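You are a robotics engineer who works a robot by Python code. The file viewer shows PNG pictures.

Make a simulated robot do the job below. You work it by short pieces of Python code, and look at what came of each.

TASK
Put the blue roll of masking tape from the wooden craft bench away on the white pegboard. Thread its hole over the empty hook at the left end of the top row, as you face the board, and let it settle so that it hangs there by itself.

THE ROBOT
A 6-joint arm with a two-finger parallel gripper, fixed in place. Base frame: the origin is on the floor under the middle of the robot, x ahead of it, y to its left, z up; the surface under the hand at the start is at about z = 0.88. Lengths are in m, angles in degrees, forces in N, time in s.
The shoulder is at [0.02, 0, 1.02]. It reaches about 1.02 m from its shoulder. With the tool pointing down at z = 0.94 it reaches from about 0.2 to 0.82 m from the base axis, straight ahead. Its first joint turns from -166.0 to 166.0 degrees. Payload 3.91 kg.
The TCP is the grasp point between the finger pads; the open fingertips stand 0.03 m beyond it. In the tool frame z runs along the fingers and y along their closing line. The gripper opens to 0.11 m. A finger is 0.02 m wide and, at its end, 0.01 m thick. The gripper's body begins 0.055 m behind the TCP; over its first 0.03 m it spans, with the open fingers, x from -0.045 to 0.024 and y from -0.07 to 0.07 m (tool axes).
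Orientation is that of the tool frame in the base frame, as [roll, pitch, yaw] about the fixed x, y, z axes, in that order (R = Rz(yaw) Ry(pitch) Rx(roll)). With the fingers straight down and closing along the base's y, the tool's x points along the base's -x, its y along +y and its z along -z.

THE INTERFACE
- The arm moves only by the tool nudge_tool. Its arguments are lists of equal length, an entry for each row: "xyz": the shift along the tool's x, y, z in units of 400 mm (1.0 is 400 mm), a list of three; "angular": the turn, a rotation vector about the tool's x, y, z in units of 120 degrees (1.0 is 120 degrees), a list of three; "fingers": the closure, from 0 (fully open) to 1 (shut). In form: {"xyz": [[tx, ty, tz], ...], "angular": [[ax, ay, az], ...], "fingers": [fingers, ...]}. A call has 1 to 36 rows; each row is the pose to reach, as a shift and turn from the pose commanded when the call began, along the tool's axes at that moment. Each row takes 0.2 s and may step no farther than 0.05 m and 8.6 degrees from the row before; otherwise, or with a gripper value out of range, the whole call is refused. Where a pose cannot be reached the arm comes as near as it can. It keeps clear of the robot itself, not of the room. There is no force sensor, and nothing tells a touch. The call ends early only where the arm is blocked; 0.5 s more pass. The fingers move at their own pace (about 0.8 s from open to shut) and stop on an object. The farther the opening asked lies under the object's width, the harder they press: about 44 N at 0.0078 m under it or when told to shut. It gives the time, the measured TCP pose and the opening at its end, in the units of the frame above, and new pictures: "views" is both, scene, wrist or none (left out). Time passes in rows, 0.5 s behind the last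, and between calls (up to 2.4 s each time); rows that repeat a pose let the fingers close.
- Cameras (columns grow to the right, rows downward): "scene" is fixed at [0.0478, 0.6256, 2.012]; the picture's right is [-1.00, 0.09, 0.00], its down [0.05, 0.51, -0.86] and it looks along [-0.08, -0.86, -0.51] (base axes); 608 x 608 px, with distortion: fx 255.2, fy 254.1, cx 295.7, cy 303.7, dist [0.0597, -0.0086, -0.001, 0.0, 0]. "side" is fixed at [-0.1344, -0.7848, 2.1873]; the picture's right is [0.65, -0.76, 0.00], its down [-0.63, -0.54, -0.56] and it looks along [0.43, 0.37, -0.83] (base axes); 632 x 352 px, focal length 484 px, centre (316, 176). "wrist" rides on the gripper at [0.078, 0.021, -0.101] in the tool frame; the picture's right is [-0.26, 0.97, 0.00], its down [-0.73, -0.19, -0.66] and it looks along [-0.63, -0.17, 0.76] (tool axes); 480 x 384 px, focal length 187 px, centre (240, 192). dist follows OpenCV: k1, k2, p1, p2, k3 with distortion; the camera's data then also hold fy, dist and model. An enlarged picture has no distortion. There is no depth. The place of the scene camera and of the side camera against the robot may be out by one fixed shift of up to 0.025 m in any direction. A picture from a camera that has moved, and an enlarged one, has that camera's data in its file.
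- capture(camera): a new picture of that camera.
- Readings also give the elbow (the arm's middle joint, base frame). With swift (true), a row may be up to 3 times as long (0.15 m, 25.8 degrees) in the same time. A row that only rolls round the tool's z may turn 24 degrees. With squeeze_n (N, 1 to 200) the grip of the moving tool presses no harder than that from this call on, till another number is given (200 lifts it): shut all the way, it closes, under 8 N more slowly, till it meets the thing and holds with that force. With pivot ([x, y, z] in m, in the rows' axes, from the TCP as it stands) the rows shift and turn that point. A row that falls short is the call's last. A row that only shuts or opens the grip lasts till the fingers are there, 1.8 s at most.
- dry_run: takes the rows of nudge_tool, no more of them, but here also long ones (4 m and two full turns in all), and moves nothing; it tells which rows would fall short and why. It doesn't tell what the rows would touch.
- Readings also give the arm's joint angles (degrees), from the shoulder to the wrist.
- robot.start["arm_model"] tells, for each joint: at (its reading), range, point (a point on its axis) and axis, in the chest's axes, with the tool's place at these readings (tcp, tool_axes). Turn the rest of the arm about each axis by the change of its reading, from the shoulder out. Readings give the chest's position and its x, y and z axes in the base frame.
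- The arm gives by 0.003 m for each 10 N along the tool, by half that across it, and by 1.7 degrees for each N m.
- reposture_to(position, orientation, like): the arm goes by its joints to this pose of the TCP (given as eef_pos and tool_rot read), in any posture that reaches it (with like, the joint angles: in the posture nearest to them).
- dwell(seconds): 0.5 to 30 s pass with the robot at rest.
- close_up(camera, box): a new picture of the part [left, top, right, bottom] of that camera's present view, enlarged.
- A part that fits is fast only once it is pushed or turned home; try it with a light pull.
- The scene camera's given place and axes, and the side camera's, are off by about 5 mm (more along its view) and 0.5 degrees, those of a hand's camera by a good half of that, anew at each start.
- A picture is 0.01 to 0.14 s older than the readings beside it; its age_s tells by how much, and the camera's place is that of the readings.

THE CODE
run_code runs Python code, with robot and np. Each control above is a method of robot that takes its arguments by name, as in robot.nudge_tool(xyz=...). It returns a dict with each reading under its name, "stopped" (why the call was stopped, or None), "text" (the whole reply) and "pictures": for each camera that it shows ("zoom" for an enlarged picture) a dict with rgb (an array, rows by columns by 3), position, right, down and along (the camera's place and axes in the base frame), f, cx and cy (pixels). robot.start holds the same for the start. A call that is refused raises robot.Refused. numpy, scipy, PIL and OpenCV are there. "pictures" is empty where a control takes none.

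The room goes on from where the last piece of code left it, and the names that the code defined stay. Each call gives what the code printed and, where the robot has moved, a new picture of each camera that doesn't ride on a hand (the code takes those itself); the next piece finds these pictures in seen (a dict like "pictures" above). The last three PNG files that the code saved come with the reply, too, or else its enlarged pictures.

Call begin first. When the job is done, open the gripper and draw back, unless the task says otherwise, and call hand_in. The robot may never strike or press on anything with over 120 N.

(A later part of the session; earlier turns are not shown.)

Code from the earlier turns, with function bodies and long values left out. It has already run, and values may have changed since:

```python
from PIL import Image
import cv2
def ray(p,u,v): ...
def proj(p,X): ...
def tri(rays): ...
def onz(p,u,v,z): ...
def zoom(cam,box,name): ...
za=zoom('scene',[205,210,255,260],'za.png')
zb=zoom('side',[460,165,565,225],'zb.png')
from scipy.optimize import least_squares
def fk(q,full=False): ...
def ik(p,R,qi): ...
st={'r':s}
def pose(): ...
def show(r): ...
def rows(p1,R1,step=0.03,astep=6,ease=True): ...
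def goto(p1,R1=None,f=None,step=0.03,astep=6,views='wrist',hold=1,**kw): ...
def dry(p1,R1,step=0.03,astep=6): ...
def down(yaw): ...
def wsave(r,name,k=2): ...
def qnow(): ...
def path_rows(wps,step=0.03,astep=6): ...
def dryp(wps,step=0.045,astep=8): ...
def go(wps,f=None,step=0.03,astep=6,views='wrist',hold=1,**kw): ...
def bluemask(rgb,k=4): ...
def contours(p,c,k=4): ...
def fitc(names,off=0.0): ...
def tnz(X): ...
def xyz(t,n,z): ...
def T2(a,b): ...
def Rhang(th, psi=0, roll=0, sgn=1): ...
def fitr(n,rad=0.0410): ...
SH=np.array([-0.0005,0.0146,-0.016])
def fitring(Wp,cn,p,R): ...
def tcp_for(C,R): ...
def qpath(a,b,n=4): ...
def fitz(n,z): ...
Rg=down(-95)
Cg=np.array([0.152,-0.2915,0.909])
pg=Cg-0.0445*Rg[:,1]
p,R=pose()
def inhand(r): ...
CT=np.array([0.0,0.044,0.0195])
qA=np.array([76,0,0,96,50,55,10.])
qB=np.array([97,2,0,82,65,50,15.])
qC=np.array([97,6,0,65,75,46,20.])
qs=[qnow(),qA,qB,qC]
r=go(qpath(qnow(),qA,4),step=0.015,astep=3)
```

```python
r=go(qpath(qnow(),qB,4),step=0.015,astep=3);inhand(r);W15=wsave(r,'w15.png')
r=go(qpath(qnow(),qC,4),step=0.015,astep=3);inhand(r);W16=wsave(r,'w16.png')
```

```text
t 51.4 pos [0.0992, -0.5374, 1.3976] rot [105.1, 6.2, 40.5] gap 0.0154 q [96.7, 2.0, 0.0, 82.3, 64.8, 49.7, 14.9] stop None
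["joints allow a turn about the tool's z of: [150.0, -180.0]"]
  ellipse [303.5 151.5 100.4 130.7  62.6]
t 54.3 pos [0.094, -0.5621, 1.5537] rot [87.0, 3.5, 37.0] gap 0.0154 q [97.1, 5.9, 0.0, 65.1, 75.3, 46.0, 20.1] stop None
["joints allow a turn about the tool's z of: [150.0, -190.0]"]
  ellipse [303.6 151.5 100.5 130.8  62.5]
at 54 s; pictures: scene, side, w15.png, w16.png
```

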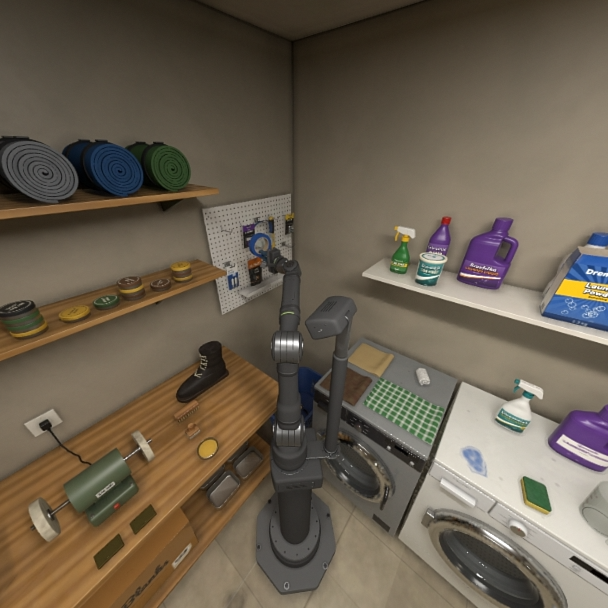

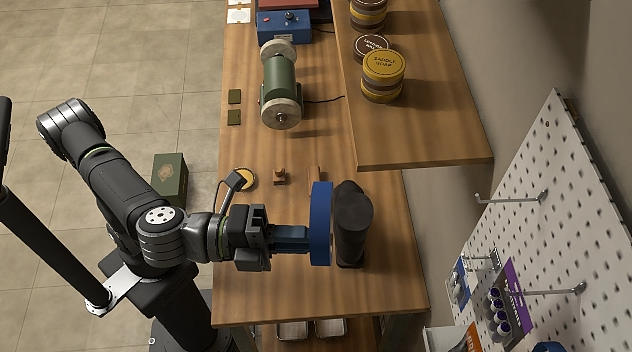

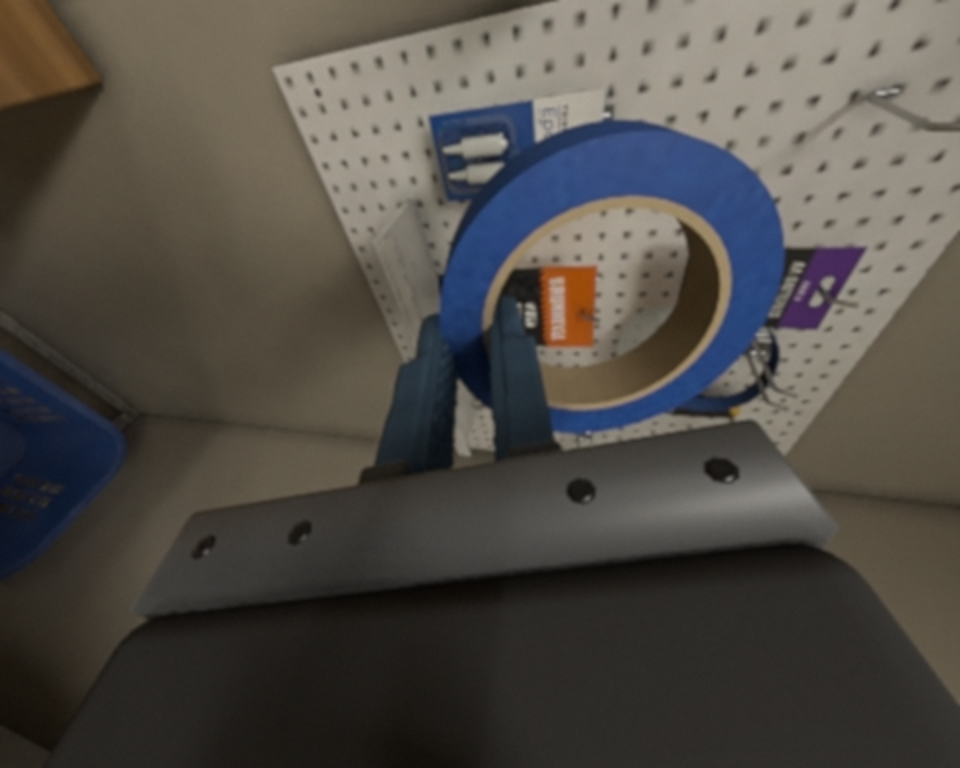

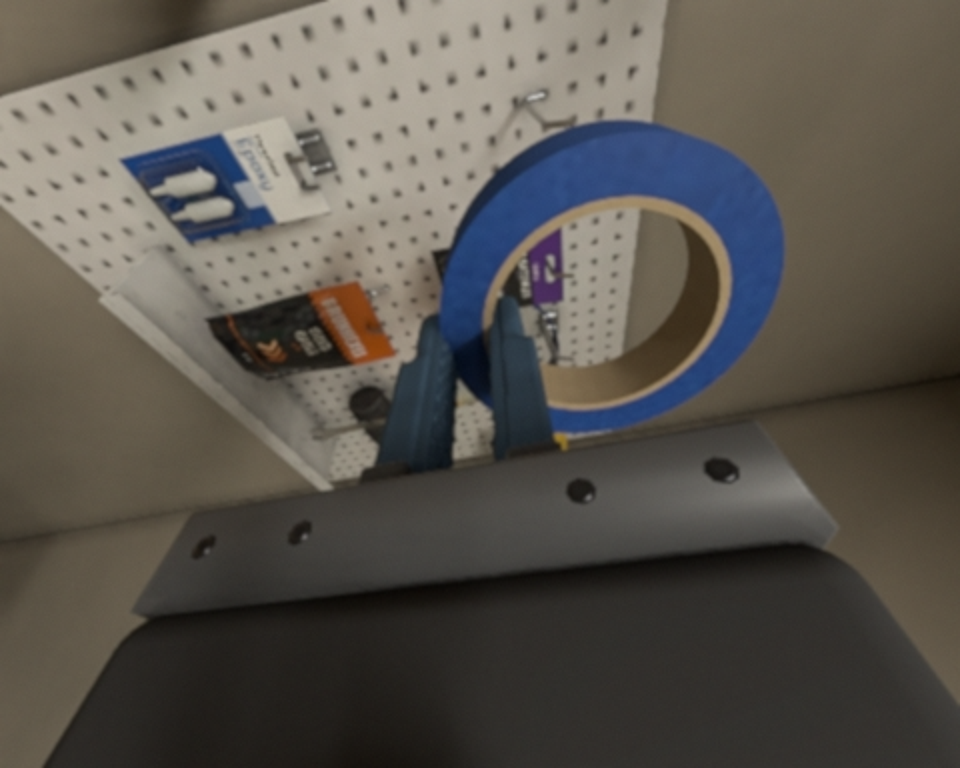

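```python
Htip=tri([ray(za,329,228),ray(zb,107,175)])[0]+SH
Hbend=tri([ray(za,324,266),ray(zb,122,215)])[0]+SH
Hbase=tri([ray(za,209,247),ray(zb,460,202)])[0]+SH
Htop=tri([ray(za,196,198),ray(zb,512,153)])[0]+SH
for n,X in dict(tip=Htip,bend=Hbend,base=Hbase,top=Htop).items(): print(n,tnz(X),proj(W15,X)*2,proj(W16,X)*2)
print('bend w',tnz(tri([ray(W15,927/2,126/2),ray(W16,545/2,125/2)])[0]))
print('base w',tnz(tri([ray(W15,868/2,96/2),ray(W16,523/2,101/2)])[0]))
print('top w',tnz(tri([ray(W15,901/2,91/2),ray(W16,546/2,95/2)])[0]))
RH=Rhang(6,5,0,1)
for n,z in((-0.62,1.63),(-0.73,1.63),(-0.73,1.60)):
    print(ik(tcp_for(xyz(-0.327,n,z),RH),RH,qnow()))
r=go([(tcp_for(xyz(-0.327,-0.54,1.625),RH),RH),(tcp_for(xyz(-0.327,-0.615,1.63),RH),RH)],step=0.012,astep=3,hold=2);inhand(r);W17=wsave(r,'w17.png')
zl=zoom('scene',[205,200,275,270],'zl.png')
zm=zoom('side',[380,140,570,246],'zm.png')
```

```text
tip [-0.3275 -0.6786  1.6521] [1003.7205  127.1512] [590.5204 119.4094]
bend [-0.328  -0.6865  1.6349] [955.2597 128.2038] [563.4564 123.1646]
base [-0.3268 -0.7658  1.6295] [885.697   94.4313] [536.1741  97.4675]
top [-0.3268 -0.7697  1.6499] [919.0281  88.3464] [558.801   90.3968]
bend w [-0.3267 -0.6897  1.6222]
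base w [-0.3259 -0.763   1.6177]
top w [-0.3265 -0.7665  1.6382]
(array([84.7919, 22.0356,  0.    , 42.792 , 65.9752, 38.4057, 33.7765]), 1.2814104247903035e-09)
(array([77.977 , 40.0145,  0.    , 15.3584, 48.4647, 38.5465, 51.728 ]), 1.767645522490917e-10)
(array([77.977 , 36.2573,  0.    , 26.3893, 56.3209, 34.0941, 41.9929]), 1.224548885833707e-09)
t 57.4 pos [0.1954, -0.6549, 1.5834] rot [83.9, -0.1, 39.7] gap 0.0154 q [84.8, 21.2, 0.0, 44.1, 66.4, 37.9, 33.2] stop None
["joints allow a turn about the tool's z of: [140.0, -200.0]"]
  ellipse [303.5 151.5 100.5 131.1  62.6]
at 57 s; pictures: scene, side, w17.png, zl.png, zm.png
```

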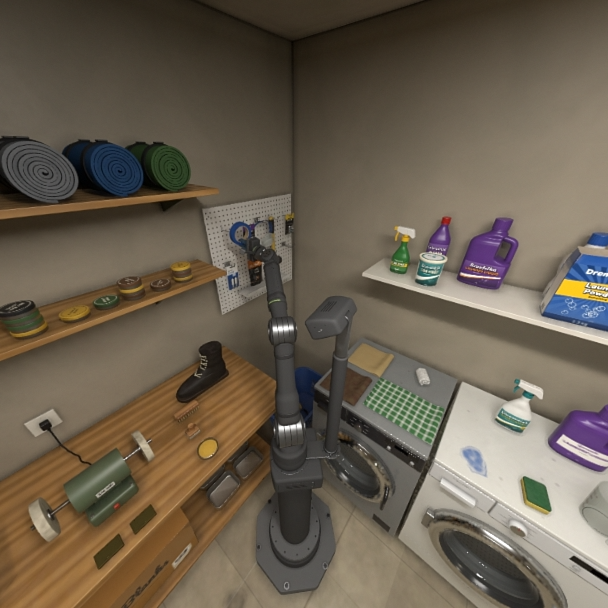

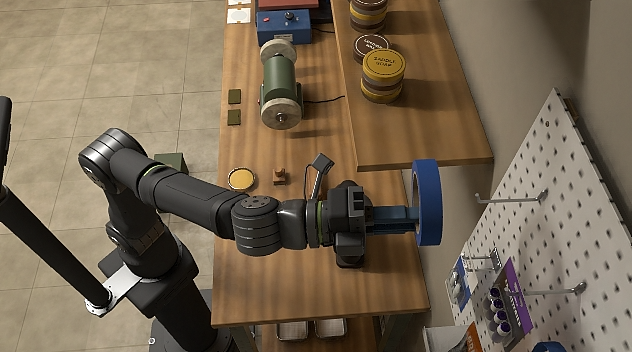

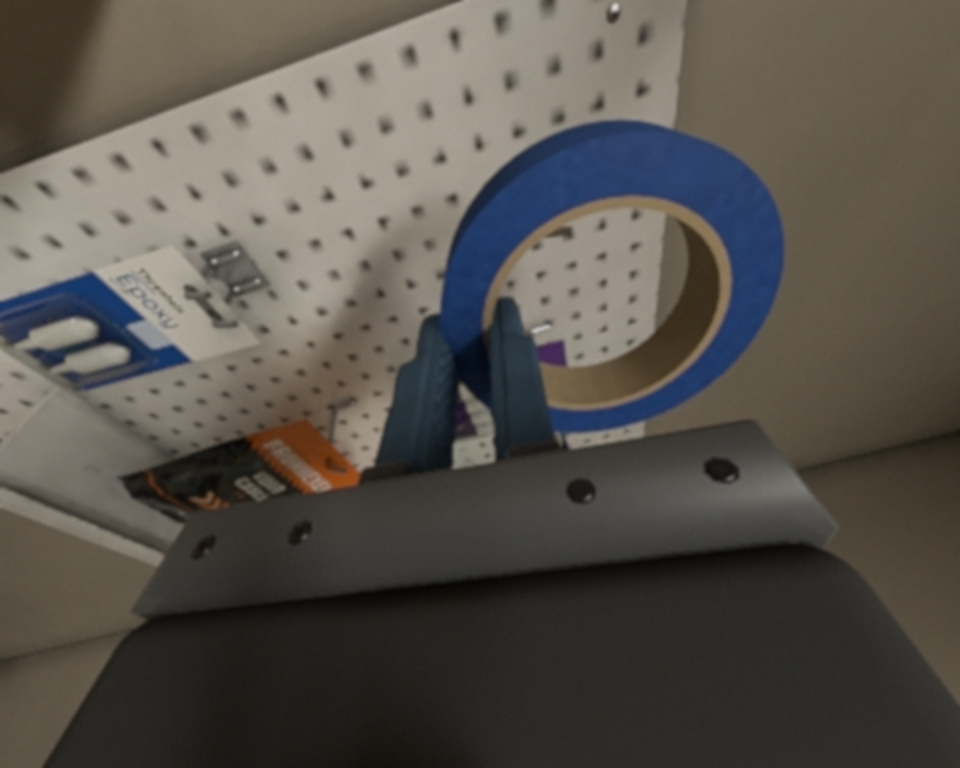

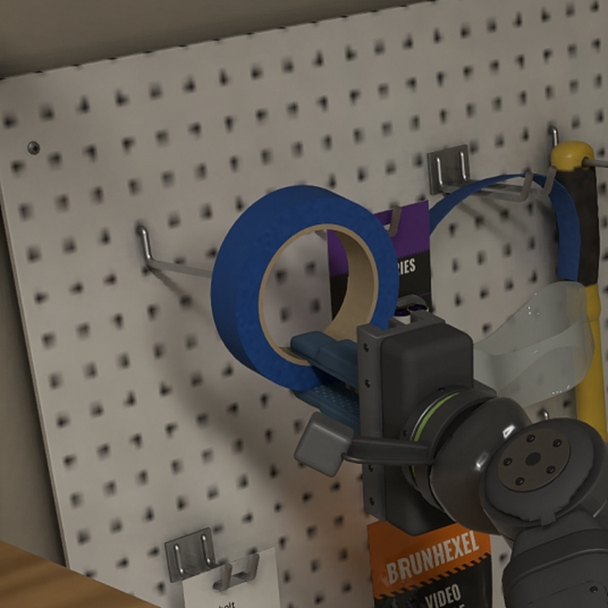

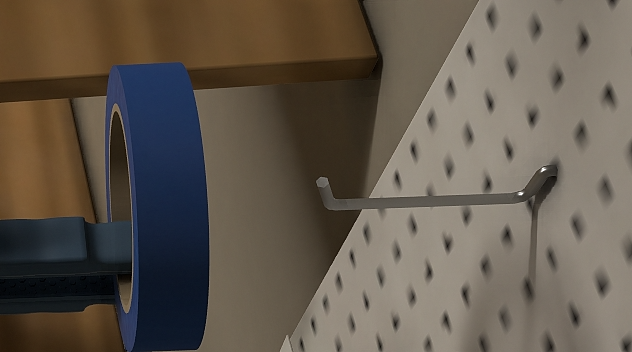

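```python
from PIL import ImageDraw
p,R=pose()
def circ(p,R,zoff,rad,n=120):
    a=np.linspace(0,2*np.pi,n);return p+(R@(np.array([0,0.044,zoff])[:,None]+np.stack([rad*np.cos(a),rad*np.sin(a),0*a]))).T
obs_l=[(259,305),(320,224),(380,285),(268,265),(290,236),(355,236),(270,342)]   # cardboard outer rim, near face
obs_m=[(114,104),(107,170),(131,220),(127,313)]
def dist_to(cam,pts,curve):
    c=proj(cam,curve);return [np.min(np.linalg.norm(c-np.array(q),axis=1))/cam['f']*np.linalg.norm(curve[0]-cam['position']) for q in pts]
cv=circ(p,R,0.0075,0.0412,1500)
res=least_squares(lambda s_:np.r_[dist_to(zl,obs_l,cv-s_),dist_to(zm,obs_m,cv-s_)],SH+[0,0,-0.008],diff_step=None,x_scale=0.01)
print(res.x,res.fun.round(4),'old',SH)
SH2=res.x
for cam,name in ((zl,'zl.png'),(zm,'zm.png')):
    im=Image.fromarray(cam['rgb']);d=ImageDraw.Draw(im)
    for zo,rad in ((0.0075,0.0412),(0.0075,0.056),(0.032,0.056)):
        d.line([tuple(x) for x in proj(cam,circ(p,R,zo,rad)-SH2)],fill=(255,255,0))
    im.save(name)
for n,X in dict(tip=Htip,bend=Hbend,base=Hbase,top=Htop).items(): print(n,tnz(X-SH+SH2),proj(W17,X-SH+SH2)*2,proj(W16,X-SH+SH2)*2)
print('tip w',tnz(tri([ray(W17,571/2,232/2),ray(W16,574/2,121/2)])[0]))
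```

```text
[-0.0001  0.0126 -0.0279] [0.0005 0.0007 0.0001 0.0011 0.0017 0.0018 0.0005 0.0007 0.0012 0.0014
 0.003 ] old [-0.0005  0.0146 -0.016 ]
tip [-0.3286 -0.6803  1.6403] [570.6318 233.8164] [573.0093 124.7247]
bend [-0.3291 -0.6882  1.623 ] [532.8264 238.5601] [546.7013 128.2993]
base [-0.3279 -0.7674  1.6176] [497.4313 188.4741] [522.3695 102.0109]
top [-0.3279 -0.7714  1.638 ] [526.2888 176.8282] [544.823   94.9939]
tip w [-0.3249 -0.6746  1.6393]
at 57 s; pictures: zl.png, zm.png
```

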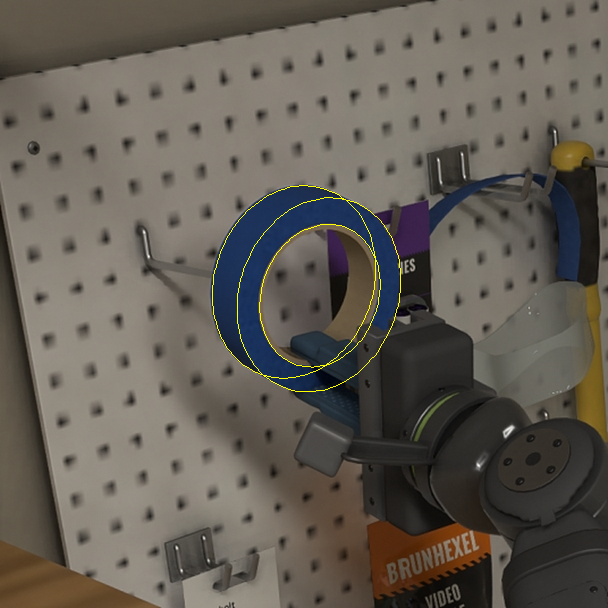

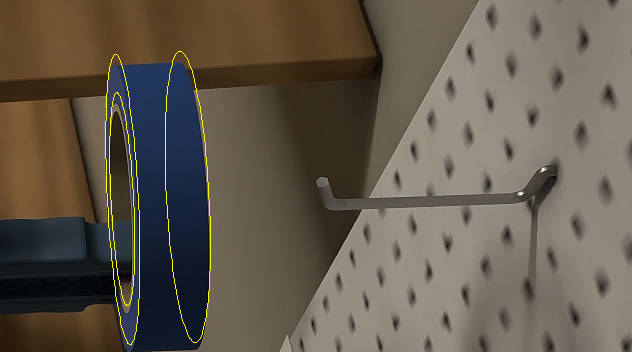

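```python
TH=-0.326
def ringC():
    p,R=pose();return tnz(p+R@CT)
r=go([(tcp_for(xyz(TH,-0.635,1.622),RH),RH),(tcp_for(xyz(TH,-0.655,1.622),RH),RH)],step=0.008,astep=3,hold=2);inhand(r);print(ringC())
wsave(r,'w18.png')
zl=zoom('scene',[205,200,275,270],'zl.png')
zm=zoom('side',[400,150,590,256],'zm.png')
```

```text
t 59.2 pos [0.2224, -0.682, 1.5758] rot [84.0, -0.1, 40.2] gap 0.0154 q [82.4, 25.8, 0.0, 39.0, 63.9, 36.6, 35.3] stop None
["joints allow a turn about the tool's z of: [130.0, -200.0]"]
  ellipse [303.6 151.5 100.5 130.8  62.6]
[-0.3263 -0.6542  1.6216]
at 59 s; pictures: scene, side, w18.png, zl.png, zm.png
```

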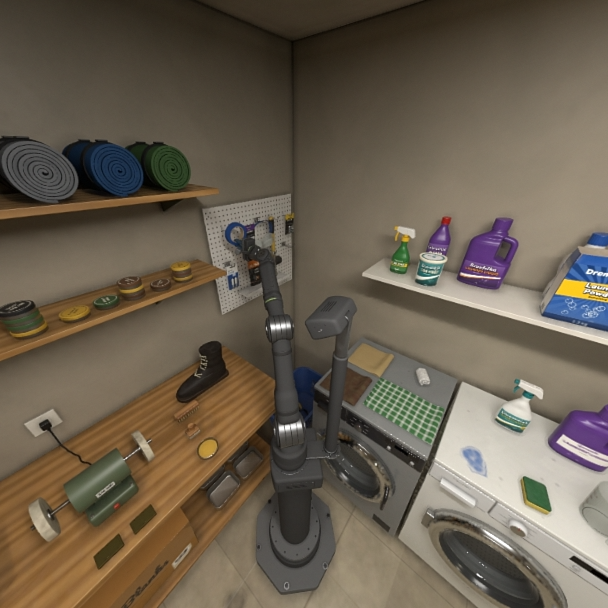

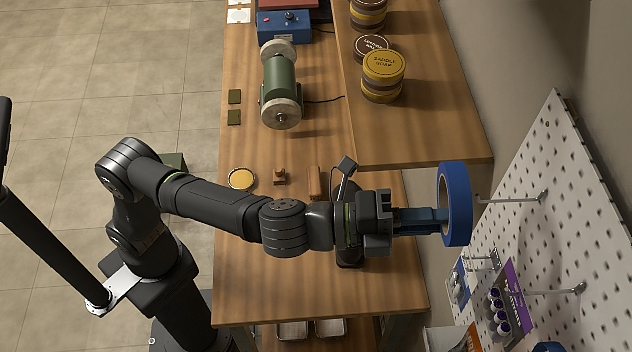

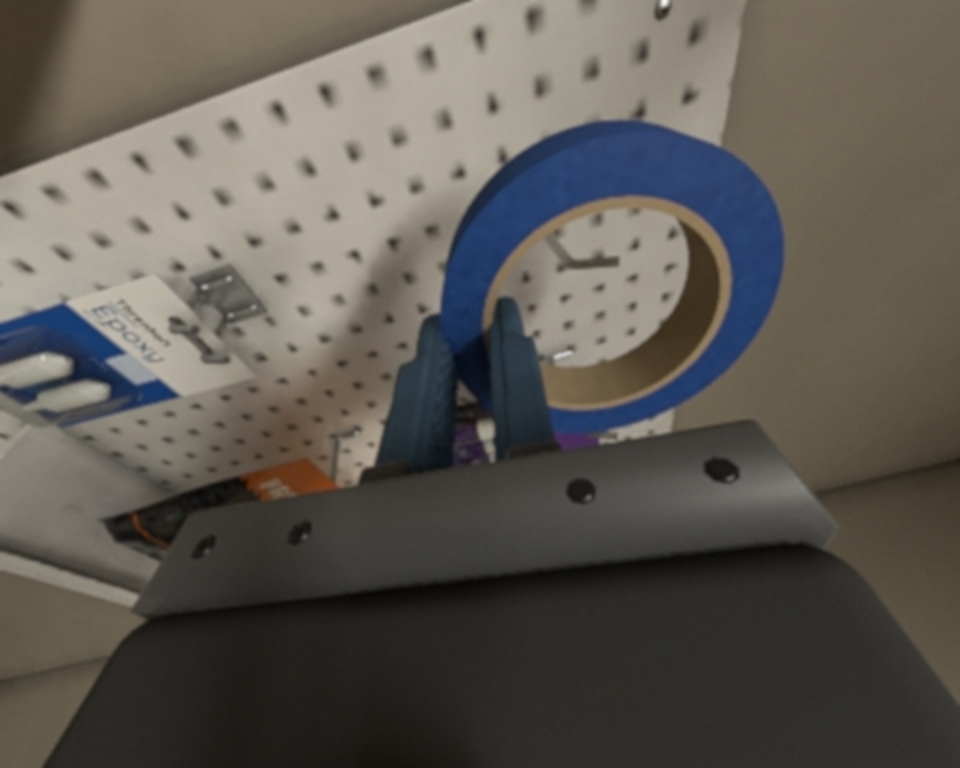

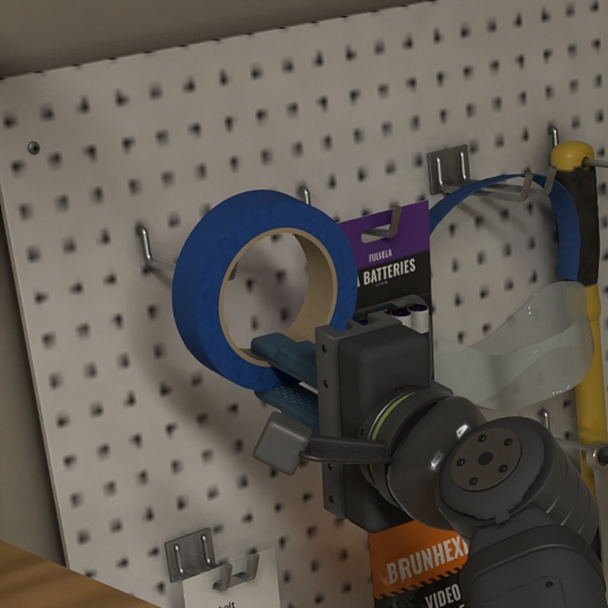

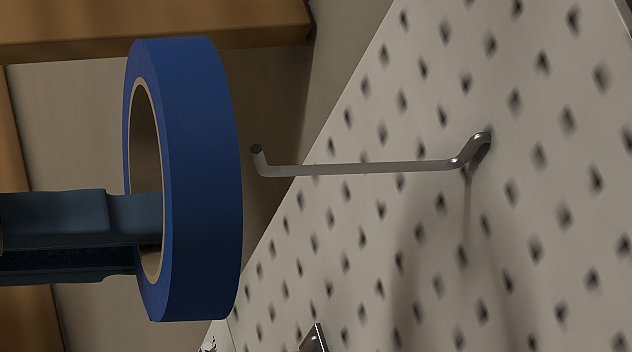

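```python
W18=r['pictures']['wrist']
print('tip',proj(W18,xyz(TH,-0.679,1.640))*2,'bend',proj(W18,xyz(TH,-0.688,1.623))*2)
r=go([(tcp_for(xyz(TH,-0.69,1.621),RH),RH),(tcp_for(xyz(TH,-0.726,1.618),RH),RH)],step=0.007,astep=3,hold=2);inhand(r);print(ringC())
W19=wsave(r,'w19.png')
zl=zoom('scene',[205,200,275,270],'zl.png')
zm=zoom('side',[400,150,590,256],'zm.png')
```

```text
tip [618.4875 262.8014] bend [570.9636 264.7183]
t 62.2 pos [0.2729, -0.7336, 1.5717] rot [83.8, 0.2, 40.3] gap 0.0154 q [78.1, 37.1, 0.0, 22.4, 53.4, 36.0, 45.7] stop None
["joints allow a turn about the tool's z of: [120.0, -220.0]"]
  ellipse [241.   81.  445.6 697.9 151.1]
[-0.3268 -0.7263  1.6175]
at 62 s; pictures: scene, side, w19.png, zl.png, zm.png
```

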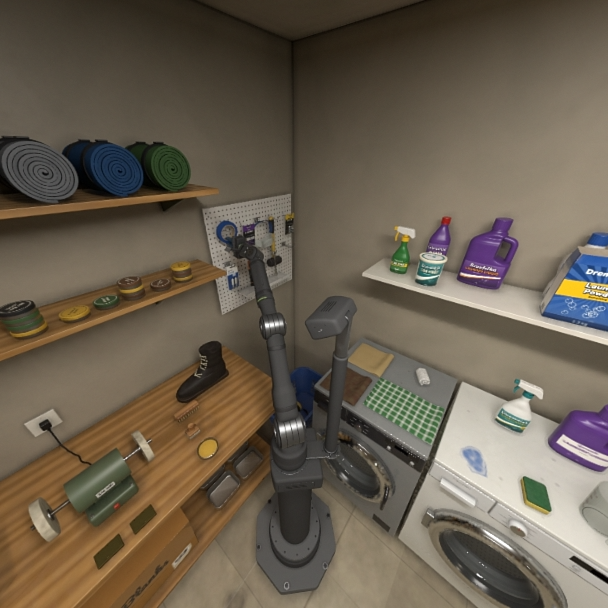

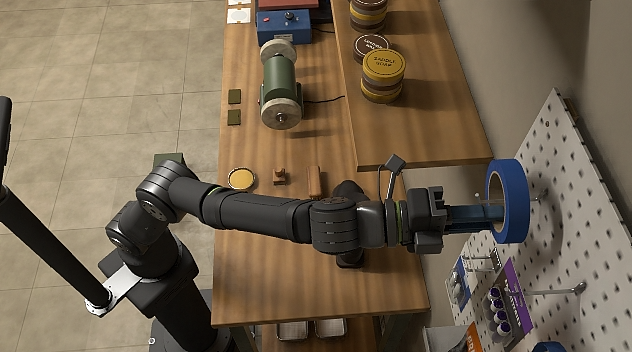

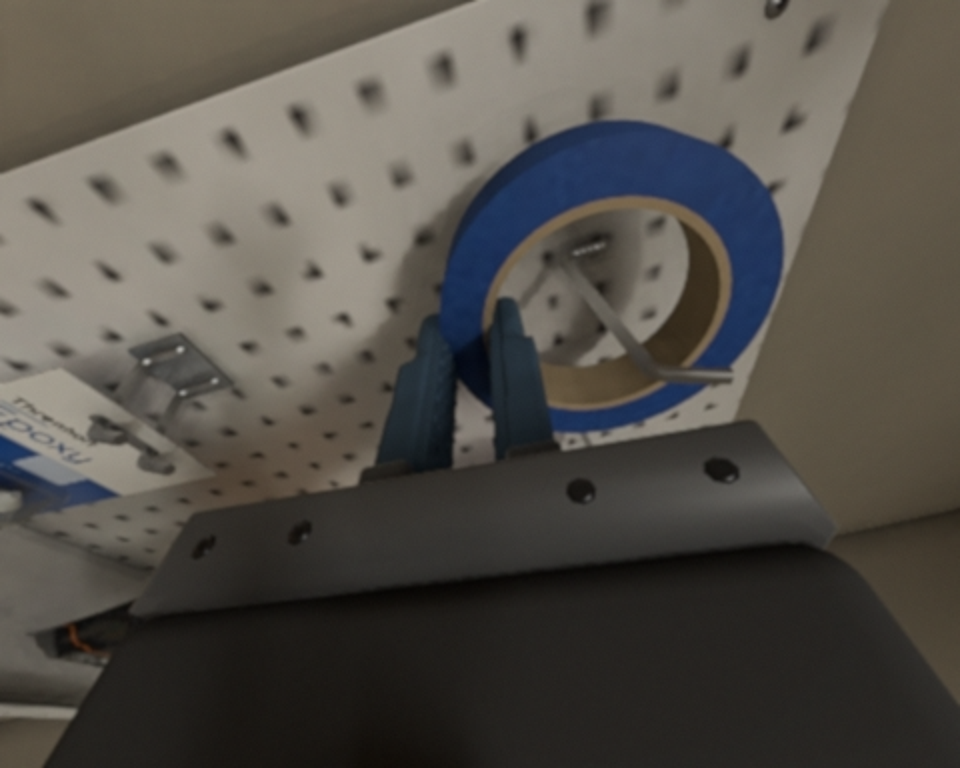

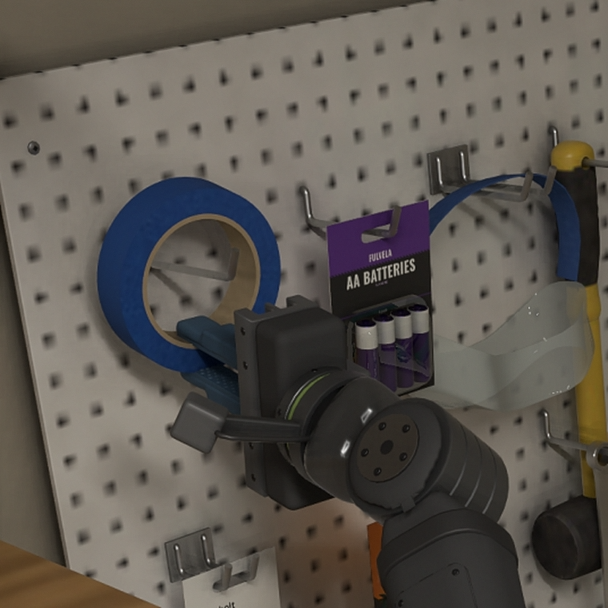

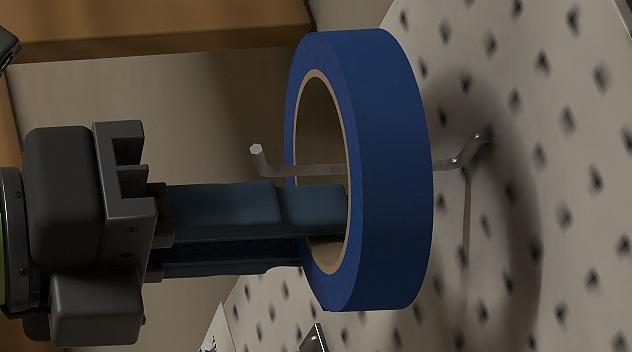

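```python
print('tip',tnz(tri([ray(W18,618/2,262/2),ray(W19,731/2,376/2),ray(W17,571/2,232/2)])[0]))
print('bend',tnz(tri([ray(W18,569/2,265/2),ray(W19,655/2,373/2),ray(W15,927/2,126/2)])[0]))
R2=Rhang(0,2,0,1)
print(ik(tcp_for(xyz(TH,-0.728,1.594),R2),R2,qnow()))
r=go([(tcp_for(xyz(TH,-0.728,1.594),R2),R2)],step=0.004,astep=1,hold=2);print(ringC())
W20=wsave(r,'w20.png')
zw=zoom('wrist',[270,90,410,220],'zw.png')
zl=zoom('scene',[205,210,255,260],'zl.png')
```

```text
tip [-0.3278 -0.6822  1.6416]
bend [-0.3265 -0.6899  1.6233]
(array([79.2565, 37.779 ,  0.    , 21.1967, 50.7499, 43.5579, 48.4201]), 4.8937170598719885e-09)
t 64.0 pos [0.2716, -0.7298, 1.5507] rot [90.2, 0.2, 42.9] gap 0.0154 q [79.1, 37.4, 0.0, 21.8, 50.6, 43.3, 48.3] stop None
["joints allow a turn about the tool's z of: [120.0, -220.0]"]
[-0.3246 -0.7277  1.5946]
at 64 s; pictures: scene, side, w20.png, zw.png, zl.png
```

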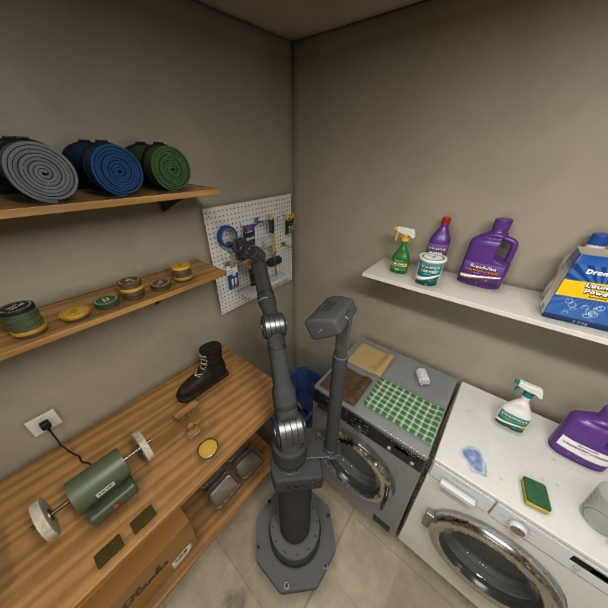

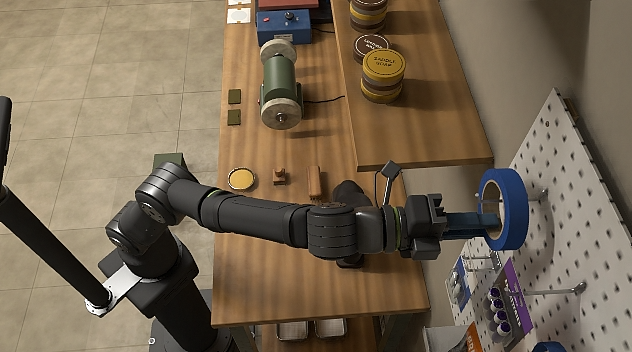

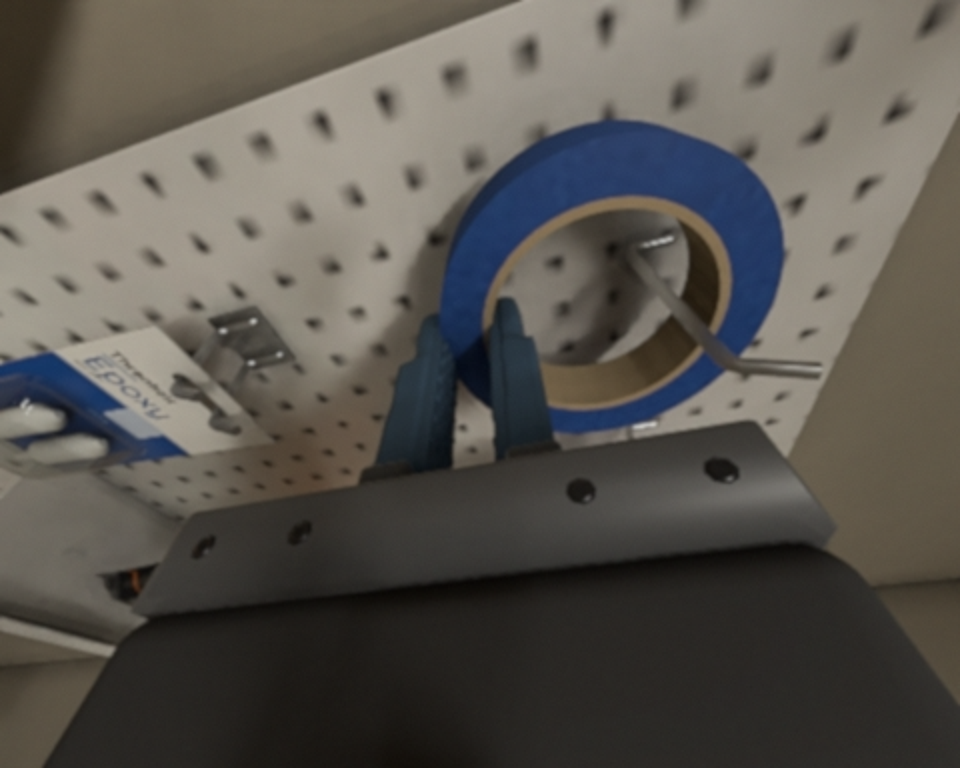

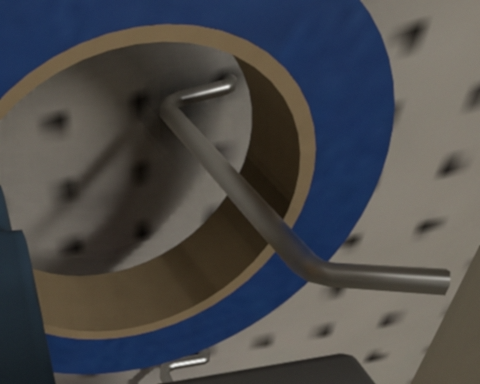

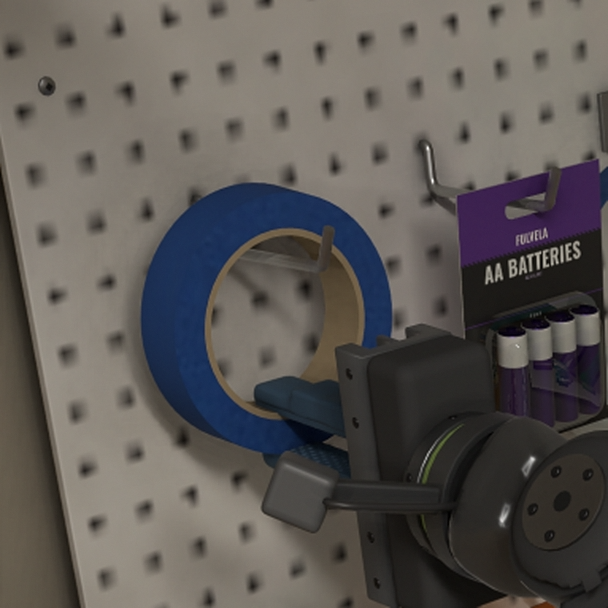

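```python
p,R=pose()
r=go([(p+xyz(-0.0015,0,-0.007),R)],step=0.002,astep=1,hold=2);print(ringC())
zw=zoom('wrist',[270,90,410,220],'zw.png')
zl=zoom('scene',[205,210,255,260],'zl.png')
```

```text
t 65.3 pos [0.2693, -0.7317, 1.544] rot [90.1, 0.2, 42.9] gap 0.0154 q [79.2, 36.7, 0.0, 24.1, 52.1, 42.3, 46.3] stop None
["joints allow a turn about the tool's z of: [120.0, -220.0]"]
[-0.3275 -0.7274  1.588 ]
at 65 s; pictures: scene, side, zw.png, zl.png
```

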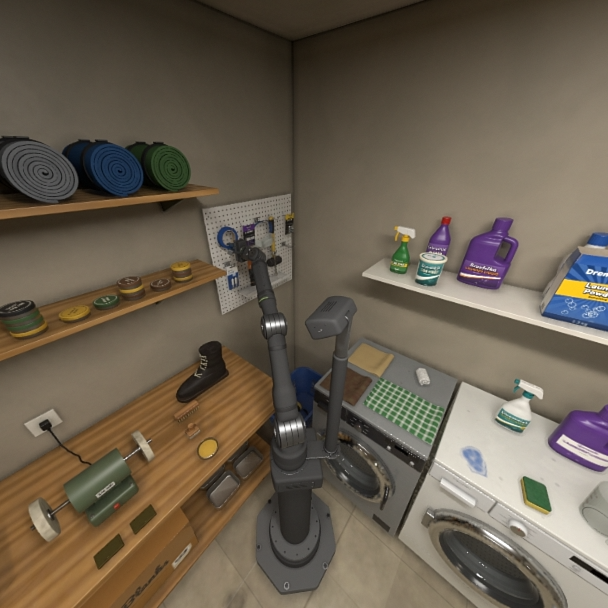

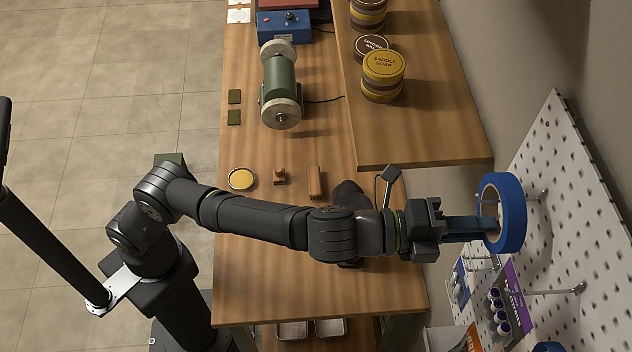

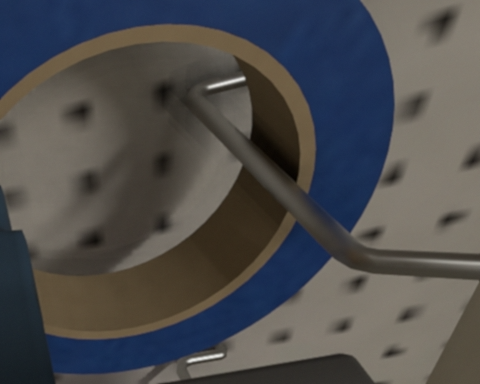

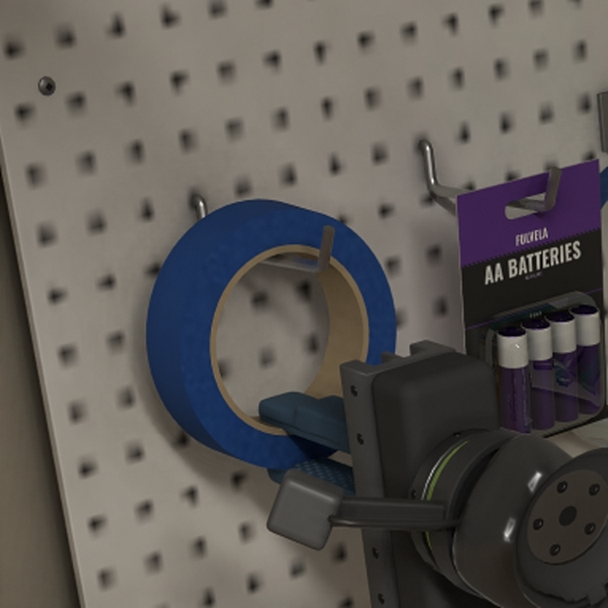

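```python
fs=[0.9,0.87,0.84,0.81,0.78,0.74,0.7,0.65,0.6,0.58,0.58,0.58]
st['f']=0.58
r=robot.nudge_tool(xyz=[[0,0,0]]*len(fs),angular=[[0,0,0]]*len(fs),fingers=fs,views='wrist');st['r']=r;show(r)
r=robot.dwell(seconds=2);st['r']=r
wsave(robot.capture(camera='wrist'),'w21.png')
zl=zoom('scene',[205,210,255,260],'zl.png')
zm=zoom('side',[400,160,590,266],'zm.png')
```

```text
t 69.2 pos [0.269, -0.7316, 1.5441] rot [90.2, 0.2, 42.8] gap 0.0459 q [79.3, 36.7, 0.0, 24.0, 52.0, 42.4, 46.4] stop None
at 71 s; pictures: scene, side, w21.png, zl.png, zm.png
```

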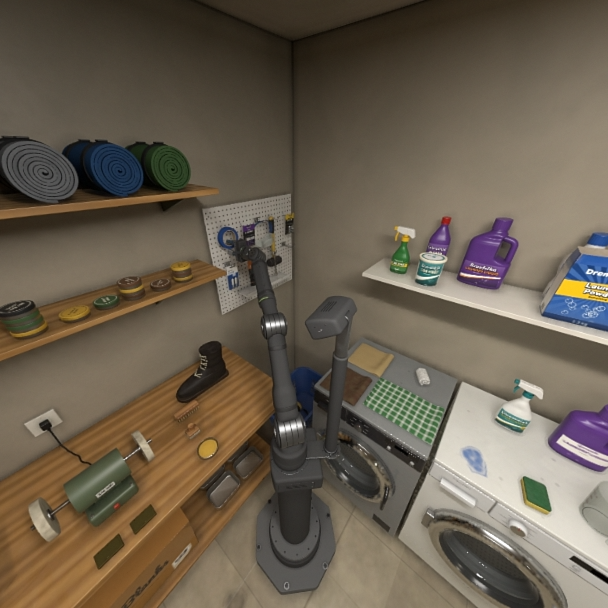

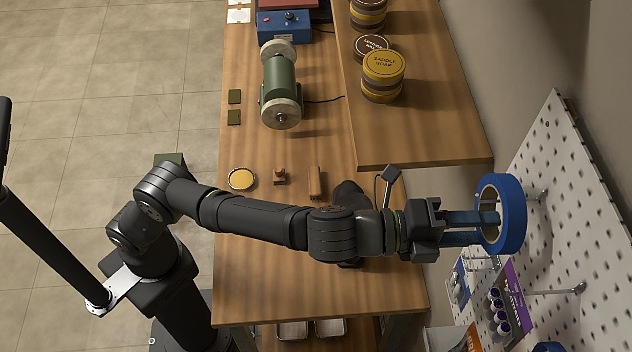

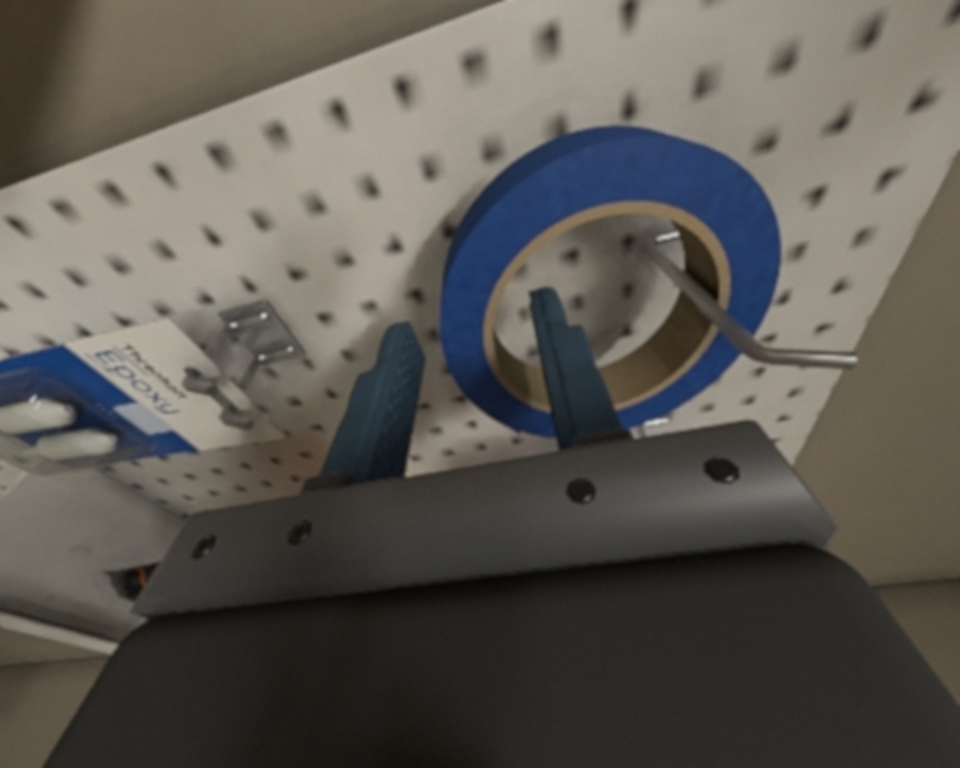

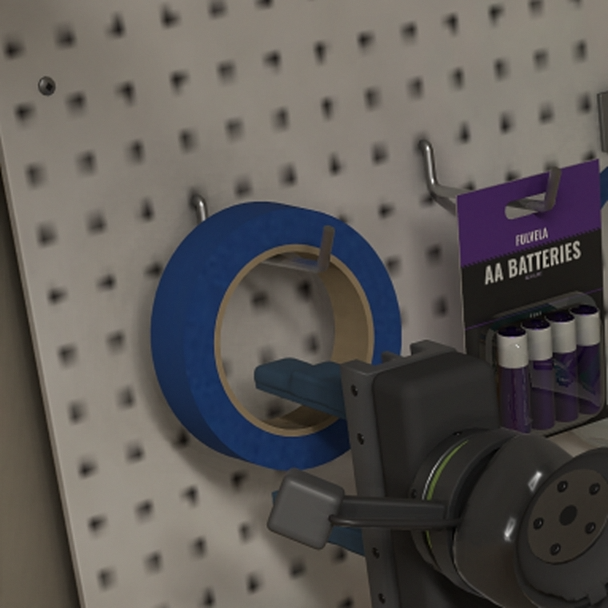

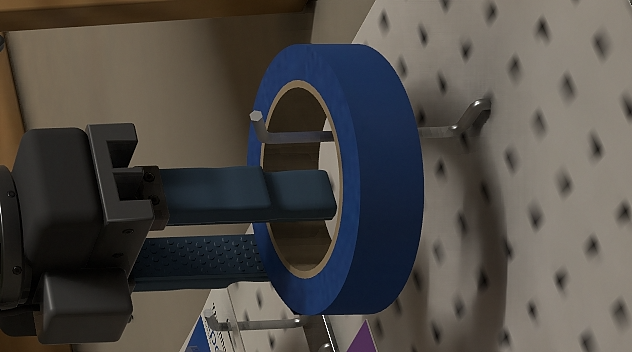

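```python
p,R=pose()
r=go([(p+xyz(0,0.07,0),R)],step=0.008,hold=1)
p,R=pose()
r=go([(p+xyz(-0.02,0.14,0),R)],step=0.02,hold=1)
st['f']=0.0
r=robot.nudge_tool(xyz=[[0,0,0]]*4,angular=[[0,0,0]]*4,fingers=[0.3,0,0,0],views='none');st['r']=r;show(r)
za1=zoom('side',[430,160,620,266],'zm.png')
r=robot.dwell(seconds=6);st['r']=r
za2=zoom('side',[430,160,620,266],'zm.png')
def cen(z):
    m=bluemask(z['rgb'],1);n,lab,stt,c=cv2.connectedComponentsWithStats(m);i=1+np.argmax(stt[1:,4]);return c[i],stt[i]
print(cen(za1),cen(za2))
wsave(robot.capture(camera='wrist'),'w22.png')
zl=zoom('scene',[190,180,310,330],'zl.png')
```

```text
t 73.5 pos [0.2199, -0.6818, 1.5422] rot [90.2, 0.2, 42.8] gap 0.0459 q [83.4, 25.6, 0.0, 41.0, 61.6, 42.3, 36.0] stop None
["joints allow a turn about the tool's z of: [130.0, -210.0]"]
t 75.6 pos [0.1082, -0.595, 1.5433] rot [90.2, 0.2, 42.9] gap 0.0459 q [96.6, 12.6, 0.0, 57.6, 73.7, 52.3, 25.3] stop None
["joints allow a turn about the tool's z of: [140.0, -190.0]"]
t 77.4 pos [0.1083, -0.5949, 1.5433] rot [90.2, 0.2, 42.9] gap 0.1096 q [96.6, 12.6, 0.0, 57.6, 73.7, 52.3, 25.3] stop None
(array([251.2939, 179.5495]), array([  147,    44,   177,   272, 27748], dtype=int32)) (array([251.3094, 179.5476]), array([  147,    44,   177,   272, 27747], dtype=int32))
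at 83 s; pictures: scene, side, zm.png, w22.png, zl.png
```

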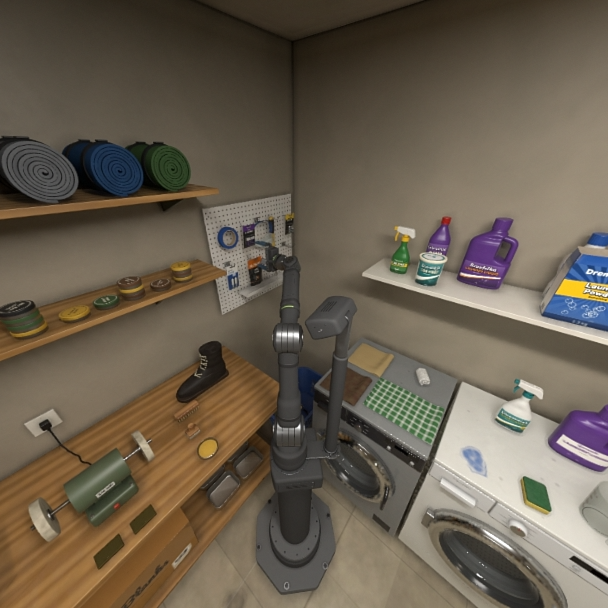

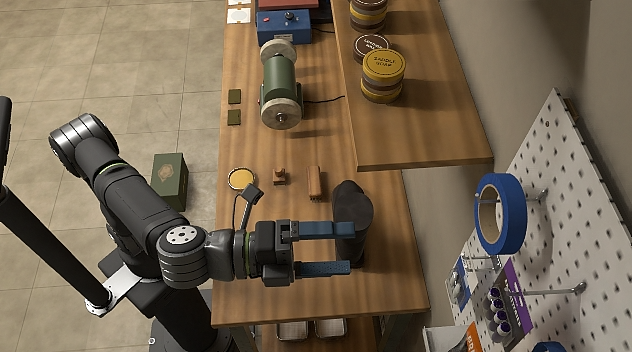

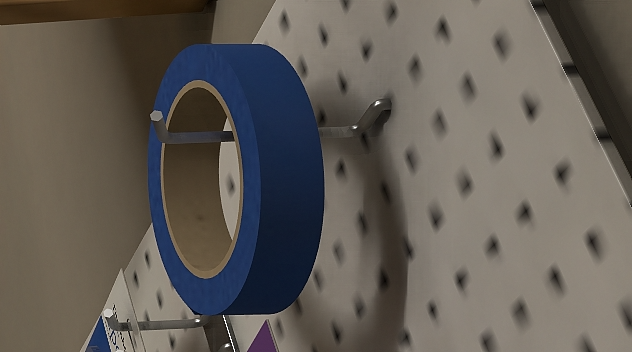

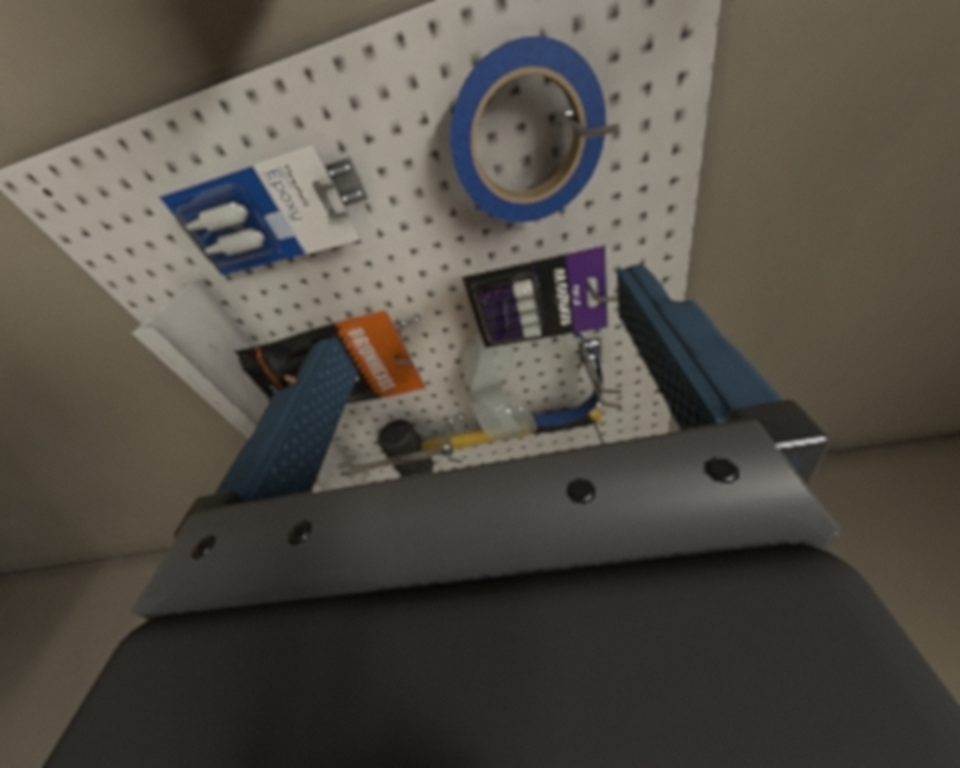

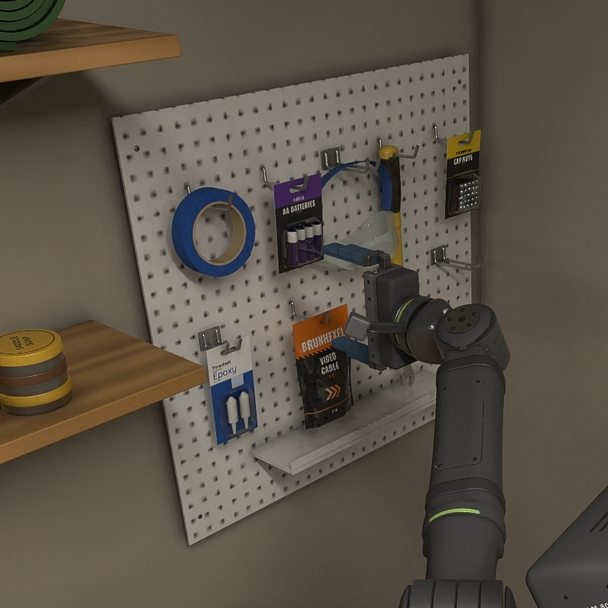

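Request:
hand_in()

```text
Handed in.
```

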